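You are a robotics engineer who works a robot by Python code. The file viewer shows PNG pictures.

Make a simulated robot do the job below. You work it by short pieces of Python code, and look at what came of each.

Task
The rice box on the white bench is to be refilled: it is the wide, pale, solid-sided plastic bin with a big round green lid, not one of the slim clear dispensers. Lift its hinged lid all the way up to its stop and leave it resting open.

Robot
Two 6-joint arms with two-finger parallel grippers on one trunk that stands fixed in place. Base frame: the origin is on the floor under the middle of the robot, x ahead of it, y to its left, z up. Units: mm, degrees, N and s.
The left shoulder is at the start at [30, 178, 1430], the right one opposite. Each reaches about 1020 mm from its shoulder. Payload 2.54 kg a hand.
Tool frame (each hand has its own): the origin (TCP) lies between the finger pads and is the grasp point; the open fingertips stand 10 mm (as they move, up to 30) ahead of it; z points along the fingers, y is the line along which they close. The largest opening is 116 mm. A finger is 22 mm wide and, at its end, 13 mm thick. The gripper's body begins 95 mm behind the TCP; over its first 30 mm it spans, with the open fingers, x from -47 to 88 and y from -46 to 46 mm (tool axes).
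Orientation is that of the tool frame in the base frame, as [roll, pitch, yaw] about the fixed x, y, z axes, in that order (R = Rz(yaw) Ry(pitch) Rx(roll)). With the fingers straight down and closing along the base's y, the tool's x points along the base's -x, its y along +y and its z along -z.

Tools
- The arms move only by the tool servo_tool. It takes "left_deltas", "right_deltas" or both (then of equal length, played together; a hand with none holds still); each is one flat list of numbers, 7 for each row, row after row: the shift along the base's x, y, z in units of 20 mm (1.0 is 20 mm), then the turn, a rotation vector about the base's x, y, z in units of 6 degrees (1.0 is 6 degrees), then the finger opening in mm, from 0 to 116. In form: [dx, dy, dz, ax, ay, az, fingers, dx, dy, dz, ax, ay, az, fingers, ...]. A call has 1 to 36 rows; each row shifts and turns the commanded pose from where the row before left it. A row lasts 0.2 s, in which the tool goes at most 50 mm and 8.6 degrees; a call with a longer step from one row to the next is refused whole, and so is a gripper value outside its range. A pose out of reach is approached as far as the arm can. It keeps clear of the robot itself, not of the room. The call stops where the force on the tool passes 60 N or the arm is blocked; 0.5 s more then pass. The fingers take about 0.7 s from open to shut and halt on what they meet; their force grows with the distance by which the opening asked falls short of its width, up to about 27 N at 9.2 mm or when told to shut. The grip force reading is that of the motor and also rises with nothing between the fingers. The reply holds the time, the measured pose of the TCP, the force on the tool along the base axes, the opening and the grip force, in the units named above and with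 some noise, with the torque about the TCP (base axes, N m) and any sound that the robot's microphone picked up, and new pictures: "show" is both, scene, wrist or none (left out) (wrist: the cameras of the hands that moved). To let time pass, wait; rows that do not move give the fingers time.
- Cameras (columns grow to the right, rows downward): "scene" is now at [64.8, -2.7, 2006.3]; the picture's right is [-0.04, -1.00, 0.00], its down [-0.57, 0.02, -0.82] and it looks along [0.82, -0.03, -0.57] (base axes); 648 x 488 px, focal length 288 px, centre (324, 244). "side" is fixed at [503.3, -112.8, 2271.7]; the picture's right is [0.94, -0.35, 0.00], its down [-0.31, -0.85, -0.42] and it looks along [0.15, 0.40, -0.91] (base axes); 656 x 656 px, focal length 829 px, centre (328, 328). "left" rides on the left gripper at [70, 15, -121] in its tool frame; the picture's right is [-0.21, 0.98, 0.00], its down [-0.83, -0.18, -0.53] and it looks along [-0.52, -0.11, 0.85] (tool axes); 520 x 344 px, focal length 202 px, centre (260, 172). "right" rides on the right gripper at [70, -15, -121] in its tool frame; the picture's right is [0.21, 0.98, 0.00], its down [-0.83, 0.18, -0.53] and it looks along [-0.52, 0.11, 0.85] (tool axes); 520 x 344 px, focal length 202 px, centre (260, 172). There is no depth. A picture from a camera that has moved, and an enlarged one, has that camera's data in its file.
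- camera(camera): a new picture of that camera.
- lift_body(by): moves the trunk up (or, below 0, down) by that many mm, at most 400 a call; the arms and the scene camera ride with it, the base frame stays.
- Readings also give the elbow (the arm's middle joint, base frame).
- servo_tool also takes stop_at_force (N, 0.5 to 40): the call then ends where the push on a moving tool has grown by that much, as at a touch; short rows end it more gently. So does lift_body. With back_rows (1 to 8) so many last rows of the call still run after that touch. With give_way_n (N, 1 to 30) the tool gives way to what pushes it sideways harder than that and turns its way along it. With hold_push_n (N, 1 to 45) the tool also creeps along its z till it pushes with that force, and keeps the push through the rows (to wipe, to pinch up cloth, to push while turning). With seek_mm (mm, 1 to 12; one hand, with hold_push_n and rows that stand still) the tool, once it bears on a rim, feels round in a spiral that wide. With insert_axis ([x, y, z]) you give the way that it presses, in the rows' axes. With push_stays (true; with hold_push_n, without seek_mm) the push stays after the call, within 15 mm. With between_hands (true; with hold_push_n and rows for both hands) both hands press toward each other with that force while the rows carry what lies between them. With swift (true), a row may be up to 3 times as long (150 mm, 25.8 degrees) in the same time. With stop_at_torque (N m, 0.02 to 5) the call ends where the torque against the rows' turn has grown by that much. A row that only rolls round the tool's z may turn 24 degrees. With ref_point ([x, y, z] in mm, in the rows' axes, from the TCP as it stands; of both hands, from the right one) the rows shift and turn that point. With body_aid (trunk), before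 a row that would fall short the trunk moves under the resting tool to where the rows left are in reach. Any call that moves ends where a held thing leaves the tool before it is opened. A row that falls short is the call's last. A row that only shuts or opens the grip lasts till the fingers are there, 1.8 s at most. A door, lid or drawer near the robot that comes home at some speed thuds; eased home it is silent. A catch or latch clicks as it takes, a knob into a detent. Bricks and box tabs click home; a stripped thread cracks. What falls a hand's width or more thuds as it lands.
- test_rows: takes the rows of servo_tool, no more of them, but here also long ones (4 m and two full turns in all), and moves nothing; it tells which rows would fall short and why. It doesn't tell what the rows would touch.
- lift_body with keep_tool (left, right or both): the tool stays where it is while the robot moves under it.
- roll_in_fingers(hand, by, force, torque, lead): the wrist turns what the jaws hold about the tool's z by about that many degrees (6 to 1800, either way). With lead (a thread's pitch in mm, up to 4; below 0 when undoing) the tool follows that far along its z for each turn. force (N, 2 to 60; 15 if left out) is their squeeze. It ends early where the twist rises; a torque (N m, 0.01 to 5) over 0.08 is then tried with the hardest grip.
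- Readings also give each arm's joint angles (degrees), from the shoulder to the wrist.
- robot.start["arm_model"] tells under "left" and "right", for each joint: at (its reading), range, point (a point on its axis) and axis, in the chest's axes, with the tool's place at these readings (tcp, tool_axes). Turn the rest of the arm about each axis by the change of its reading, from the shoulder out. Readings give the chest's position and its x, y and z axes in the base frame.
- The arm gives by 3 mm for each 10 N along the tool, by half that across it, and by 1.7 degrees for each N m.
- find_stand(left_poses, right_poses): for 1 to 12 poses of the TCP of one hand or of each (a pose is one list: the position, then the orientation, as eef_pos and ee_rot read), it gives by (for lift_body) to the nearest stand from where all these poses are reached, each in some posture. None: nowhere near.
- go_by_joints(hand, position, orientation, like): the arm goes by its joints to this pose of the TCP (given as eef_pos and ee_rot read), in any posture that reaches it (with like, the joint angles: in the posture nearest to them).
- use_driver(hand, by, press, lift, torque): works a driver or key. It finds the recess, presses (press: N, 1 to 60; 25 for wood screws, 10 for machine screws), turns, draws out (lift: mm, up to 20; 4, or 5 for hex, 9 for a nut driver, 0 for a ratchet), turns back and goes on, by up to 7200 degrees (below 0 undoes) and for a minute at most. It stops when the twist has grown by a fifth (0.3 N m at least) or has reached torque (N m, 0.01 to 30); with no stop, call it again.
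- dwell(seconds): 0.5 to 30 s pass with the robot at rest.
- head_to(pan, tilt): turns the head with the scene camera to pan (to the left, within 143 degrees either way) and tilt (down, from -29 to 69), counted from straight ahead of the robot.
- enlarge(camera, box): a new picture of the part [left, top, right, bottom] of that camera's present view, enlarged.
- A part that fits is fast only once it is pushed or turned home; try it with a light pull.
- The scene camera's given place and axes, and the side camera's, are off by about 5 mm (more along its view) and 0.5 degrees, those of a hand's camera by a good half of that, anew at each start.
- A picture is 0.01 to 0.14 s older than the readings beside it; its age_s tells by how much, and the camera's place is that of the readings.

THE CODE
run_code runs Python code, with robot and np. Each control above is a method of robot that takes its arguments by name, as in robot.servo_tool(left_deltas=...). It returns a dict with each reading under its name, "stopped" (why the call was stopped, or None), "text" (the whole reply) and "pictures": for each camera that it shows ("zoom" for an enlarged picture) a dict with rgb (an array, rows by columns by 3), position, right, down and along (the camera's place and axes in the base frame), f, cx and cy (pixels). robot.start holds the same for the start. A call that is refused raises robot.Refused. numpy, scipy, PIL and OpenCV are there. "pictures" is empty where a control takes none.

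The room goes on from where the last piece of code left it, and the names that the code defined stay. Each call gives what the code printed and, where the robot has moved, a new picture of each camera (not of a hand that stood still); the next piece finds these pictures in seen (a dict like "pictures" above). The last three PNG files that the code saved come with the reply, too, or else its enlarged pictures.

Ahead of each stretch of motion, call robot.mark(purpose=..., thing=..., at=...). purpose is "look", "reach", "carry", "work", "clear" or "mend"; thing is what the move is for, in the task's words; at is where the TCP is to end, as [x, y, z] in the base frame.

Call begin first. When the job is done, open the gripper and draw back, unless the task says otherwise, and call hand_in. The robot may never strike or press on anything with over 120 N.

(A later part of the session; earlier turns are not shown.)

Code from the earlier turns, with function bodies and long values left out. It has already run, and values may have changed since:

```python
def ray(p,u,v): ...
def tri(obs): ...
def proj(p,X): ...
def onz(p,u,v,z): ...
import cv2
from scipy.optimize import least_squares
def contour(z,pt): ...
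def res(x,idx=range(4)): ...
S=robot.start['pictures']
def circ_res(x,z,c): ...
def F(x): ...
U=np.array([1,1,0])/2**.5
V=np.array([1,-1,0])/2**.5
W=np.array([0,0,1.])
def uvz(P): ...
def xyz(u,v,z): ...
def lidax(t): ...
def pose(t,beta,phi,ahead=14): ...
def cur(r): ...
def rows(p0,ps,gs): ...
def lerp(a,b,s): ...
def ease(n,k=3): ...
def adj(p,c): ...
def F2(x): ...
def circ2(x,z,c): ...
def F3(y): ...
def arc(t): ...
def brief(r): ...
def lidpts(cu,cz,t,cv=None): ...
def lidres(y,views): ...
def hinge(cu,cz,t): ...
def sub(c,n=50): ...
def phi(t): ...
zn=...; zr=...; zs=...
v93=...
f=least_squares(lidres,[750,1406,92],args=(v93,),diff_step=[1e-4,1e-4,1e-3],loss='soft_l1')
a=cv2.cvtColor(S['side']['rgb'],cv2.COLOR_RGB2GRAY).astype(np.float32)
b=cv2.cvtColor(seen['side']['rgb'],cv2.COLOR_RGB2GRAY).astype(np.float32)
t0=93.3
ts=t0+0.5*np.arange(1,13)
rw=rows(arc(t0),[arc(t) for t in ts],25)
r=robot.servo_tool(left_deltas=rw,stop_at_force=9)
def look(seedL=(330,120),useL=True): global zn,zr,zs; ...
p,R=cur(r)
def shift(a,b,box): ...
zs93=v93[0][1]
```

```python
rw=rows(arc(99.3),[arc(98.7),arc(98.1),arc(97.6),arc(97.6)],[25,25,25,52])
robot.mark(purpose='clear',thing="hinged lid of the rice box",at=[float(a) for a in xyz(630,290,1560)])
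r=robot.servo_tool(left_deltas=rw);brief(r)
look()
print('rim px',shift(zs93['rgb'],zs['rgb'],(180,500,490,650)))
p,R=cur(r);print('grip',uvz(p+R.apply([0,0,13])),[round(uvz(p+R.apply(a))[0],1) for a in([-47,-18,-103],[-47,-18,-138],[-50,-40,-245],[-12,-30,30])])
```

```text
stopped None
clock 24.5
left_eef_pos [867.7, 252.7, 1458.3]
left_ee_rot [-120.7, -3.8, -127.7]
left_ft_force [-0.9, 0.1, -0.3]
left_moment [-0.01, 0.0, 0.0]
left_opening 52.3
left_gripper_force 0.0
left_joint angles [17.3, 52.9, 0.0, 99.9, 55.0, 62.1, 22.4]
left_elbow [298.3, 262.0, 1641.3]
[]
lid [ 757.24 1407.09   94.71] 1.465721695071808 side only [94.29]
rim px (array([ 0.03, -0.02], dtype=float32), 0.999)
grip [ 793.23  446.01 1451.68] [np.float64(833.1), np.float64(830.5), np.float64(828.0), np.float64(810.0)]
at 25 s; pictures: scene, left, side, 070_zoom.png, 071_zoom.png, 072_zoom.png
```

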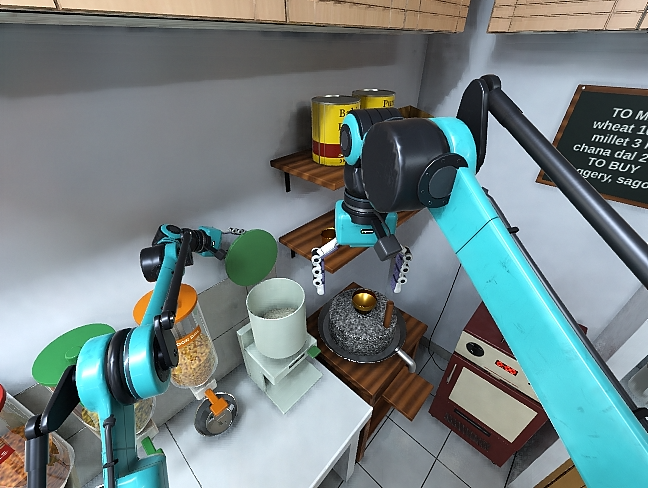

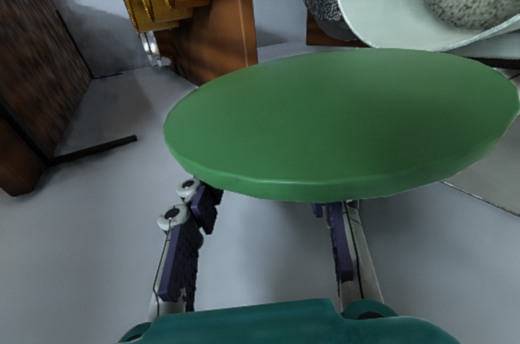

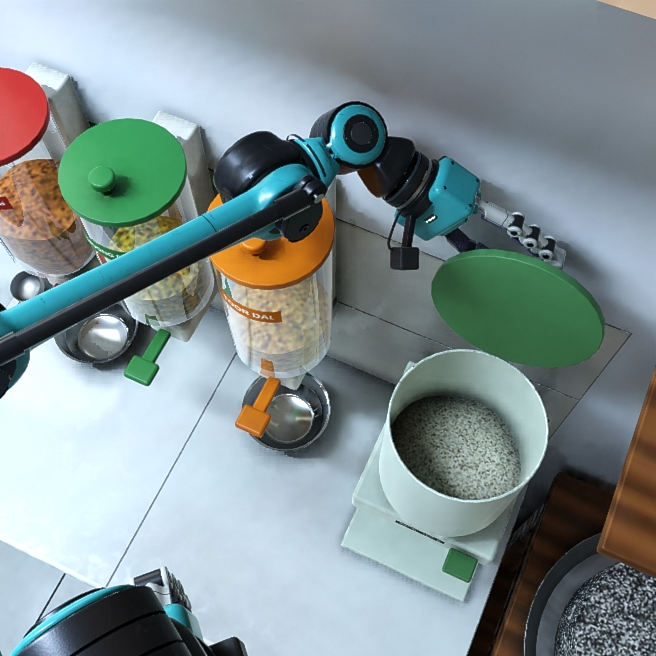

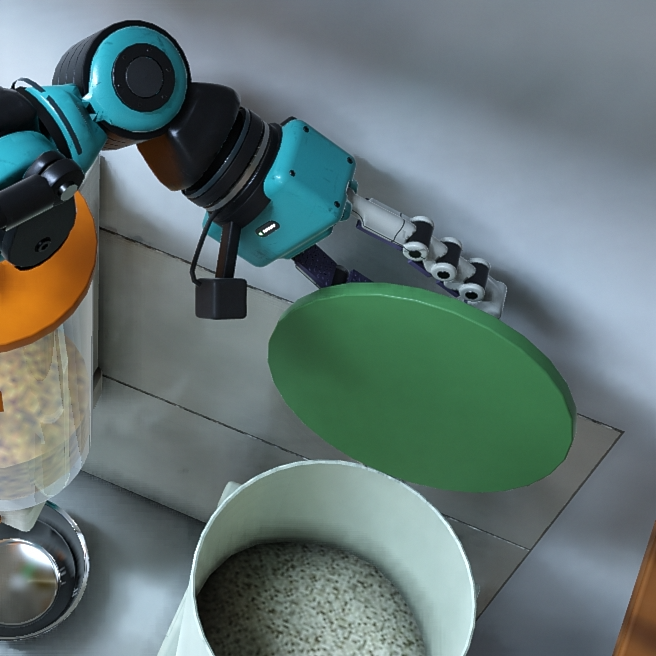

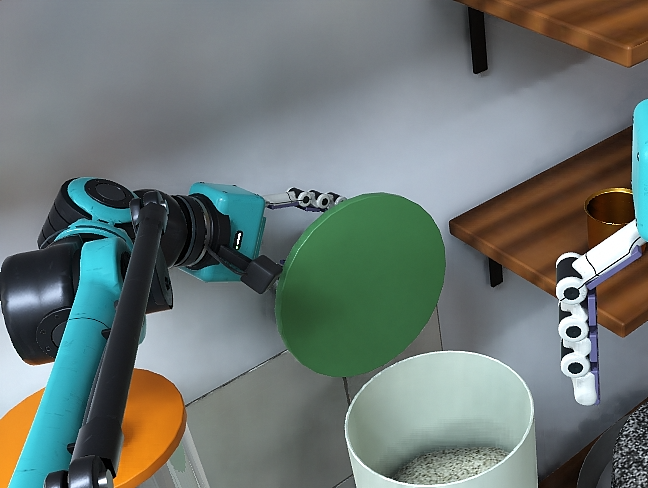

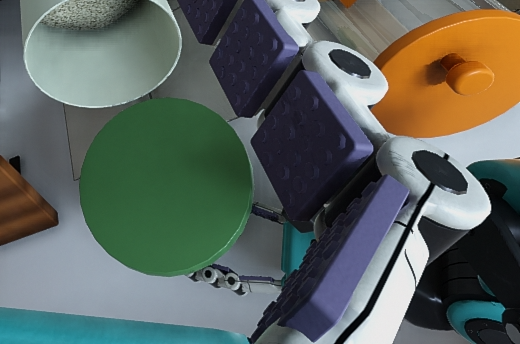

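```python
zs_rel=zs
p,R=cur(r)
b=-np.sin(np.radians(58))*V+np.cos(np.radians(58))*W
pts=[p+b*d-U*0.012*d for d in(6,18,36,58,82,106,128)]
A=pts[-1];Bc=A+b*55;Cc=Bc-U*170+b*10
for s_ in(0.17,0.34,0.5,0.64,0.77,0.88,0.96,1):pts.append((1-s_)**2*A+2*s_*(1-s_)*Bc+s_**2*Cc)
gs=[52]*8+list(np.linspace(62,116,7))
rw=rows((p,R),[(q,R) for q in pts],gs)
t=robot.test_rows(left_deltas=rw)['text'];print(t,pts[-1],uvz(pts[-1]))
if 'every row' in t:
    robot.mark(purpose='clear',thing="hinged lid of the rice box",at=[float(a) for a in pts[-1]])
    r=robot.servo_tool(left_deltas=rw);brief(r)
    look(useL=False)
    print('lid shift px',shift(zs_rel['rgb'],zs['rgb'],(510,330,590,500)))
    print('rim px',shift(zs93['rgb'],zs['rgb'],(180,500,490,650)))
```

```text
every row is in reach [ 630.67  247.14 1560.57] [ 620.71  271.2  1560.57]
stopped None
clock 28.1
left_eef_pos [632.3, 246.3, 1562.6]
left_ee_rot [-120.9, -4.0, -127.5]
left_ft_force [-0.5, -0.2, 0.5]
left_moment [-0.02, -0.01, -0.03]
left_opening 115.8
left_gripper_force 0.2
left_joint angles [24.8, 10.9, 0.0, 105.5, 56.7, 68.4, 18.2]
left_elbow [91.0, 204.6, 1779.4]
[]
lid [ 754.56 1407.57   94.52] 0.5631457998912632 side only [94.18]
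lid shift px (array([-1.01,  0.7 ], dtype=float32), 0.734)
rim px (array([ 0.12, -0.06], dtype=float32), 0.994)
at 28 s; pictures: scene, left, side, 077_zoom.png, 078_zoom.png, 079_zoom.png
```

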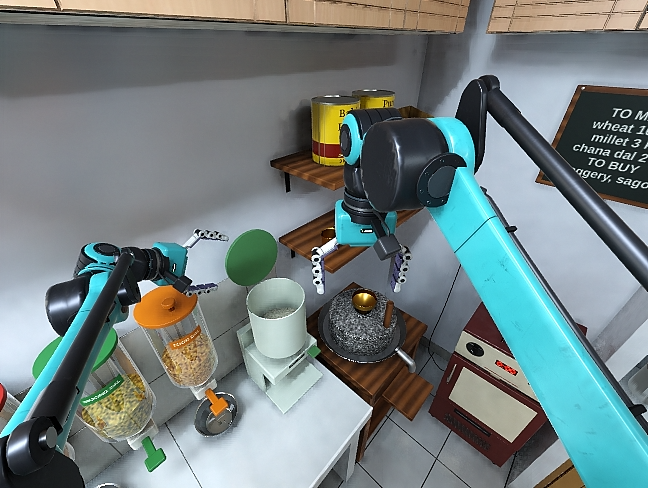

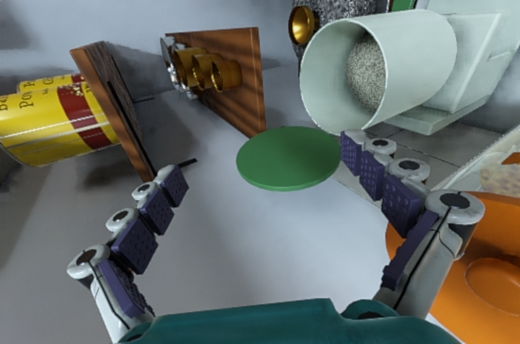

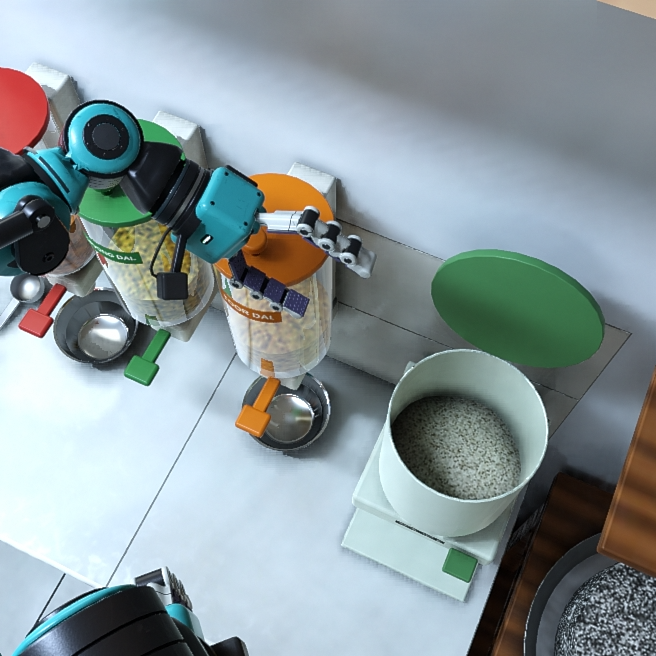

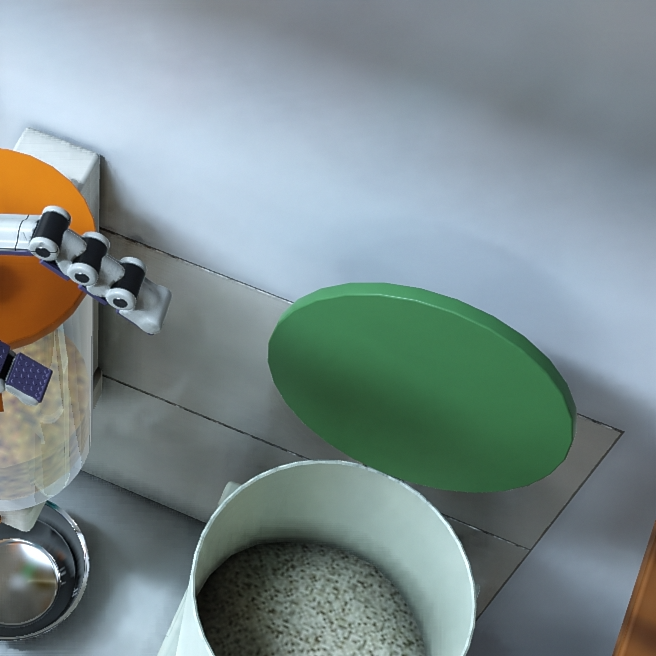

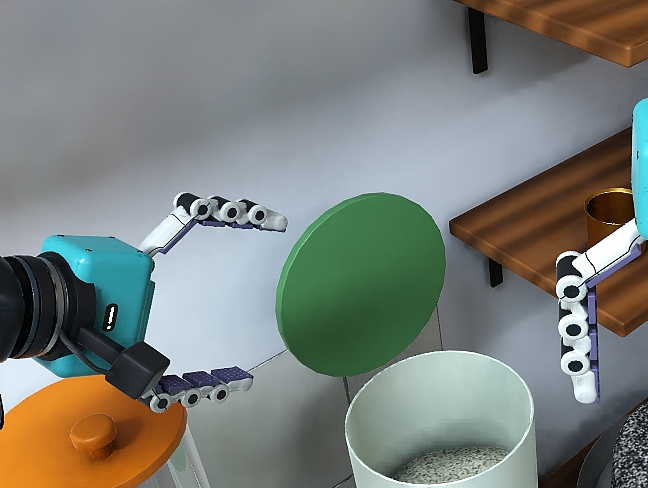

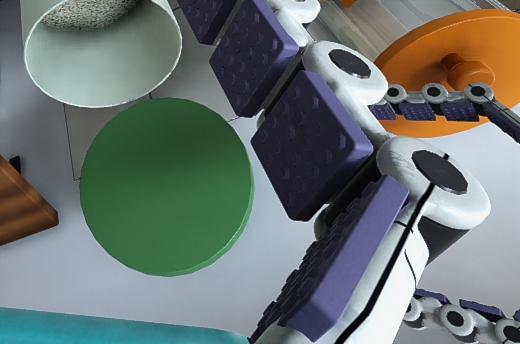

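```python
zs_a=zs
r=robot.dwell(seconds=3)
look(useL=False)
print('lid shift px',shift(zs_a['rgb'],zs['rgb'],(260,270,590,440)))
```

```text
lid [ 754.55 1407.54   94.55] 0.5119006609711181 side only [94.18]
lid shift px (array([-0.  , -0.01], dtype=float32), 1.0)
at 31 s; pictures: scene, side, 082_zoom.png, 083_zoom.png, 084_zoom.png
```

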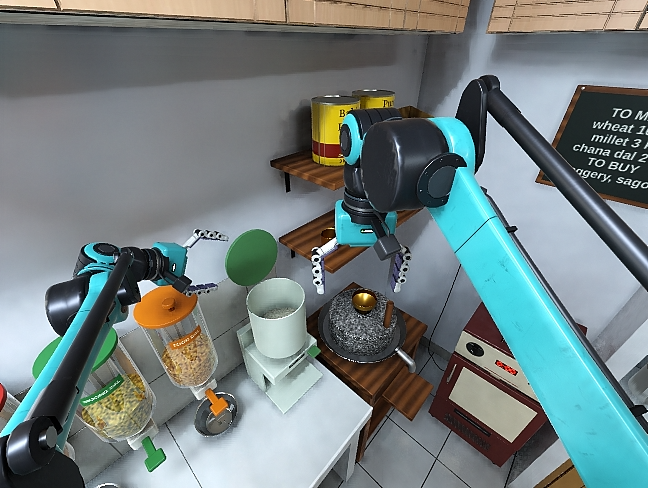

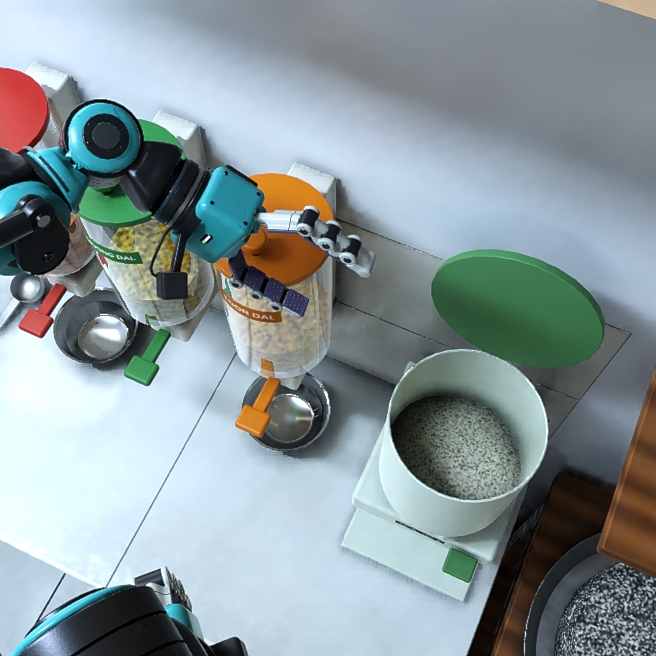

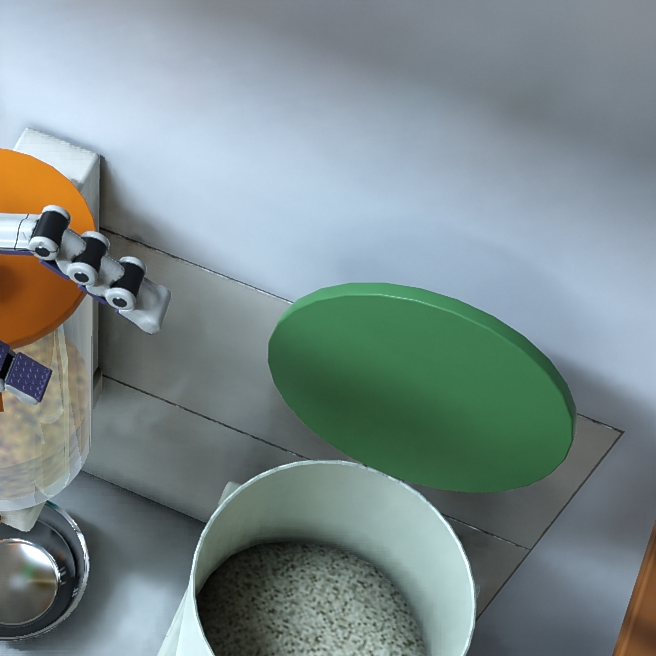

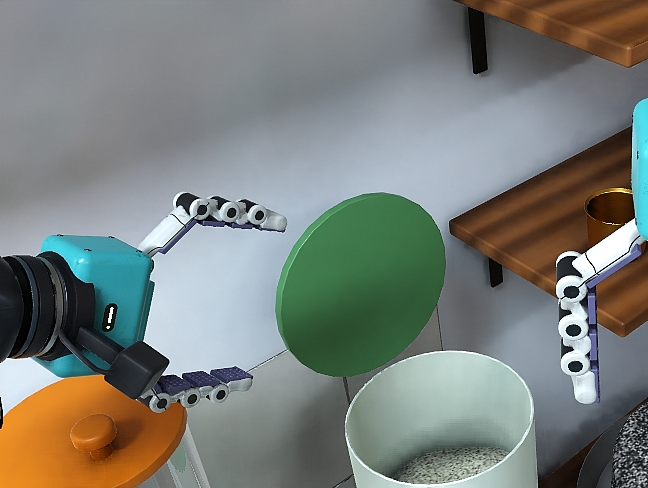

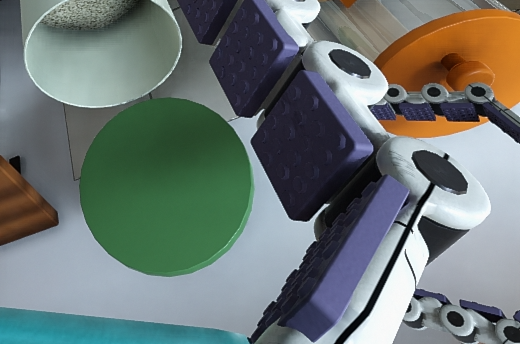

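Request:
hand_in()

```text
Handed in.
```

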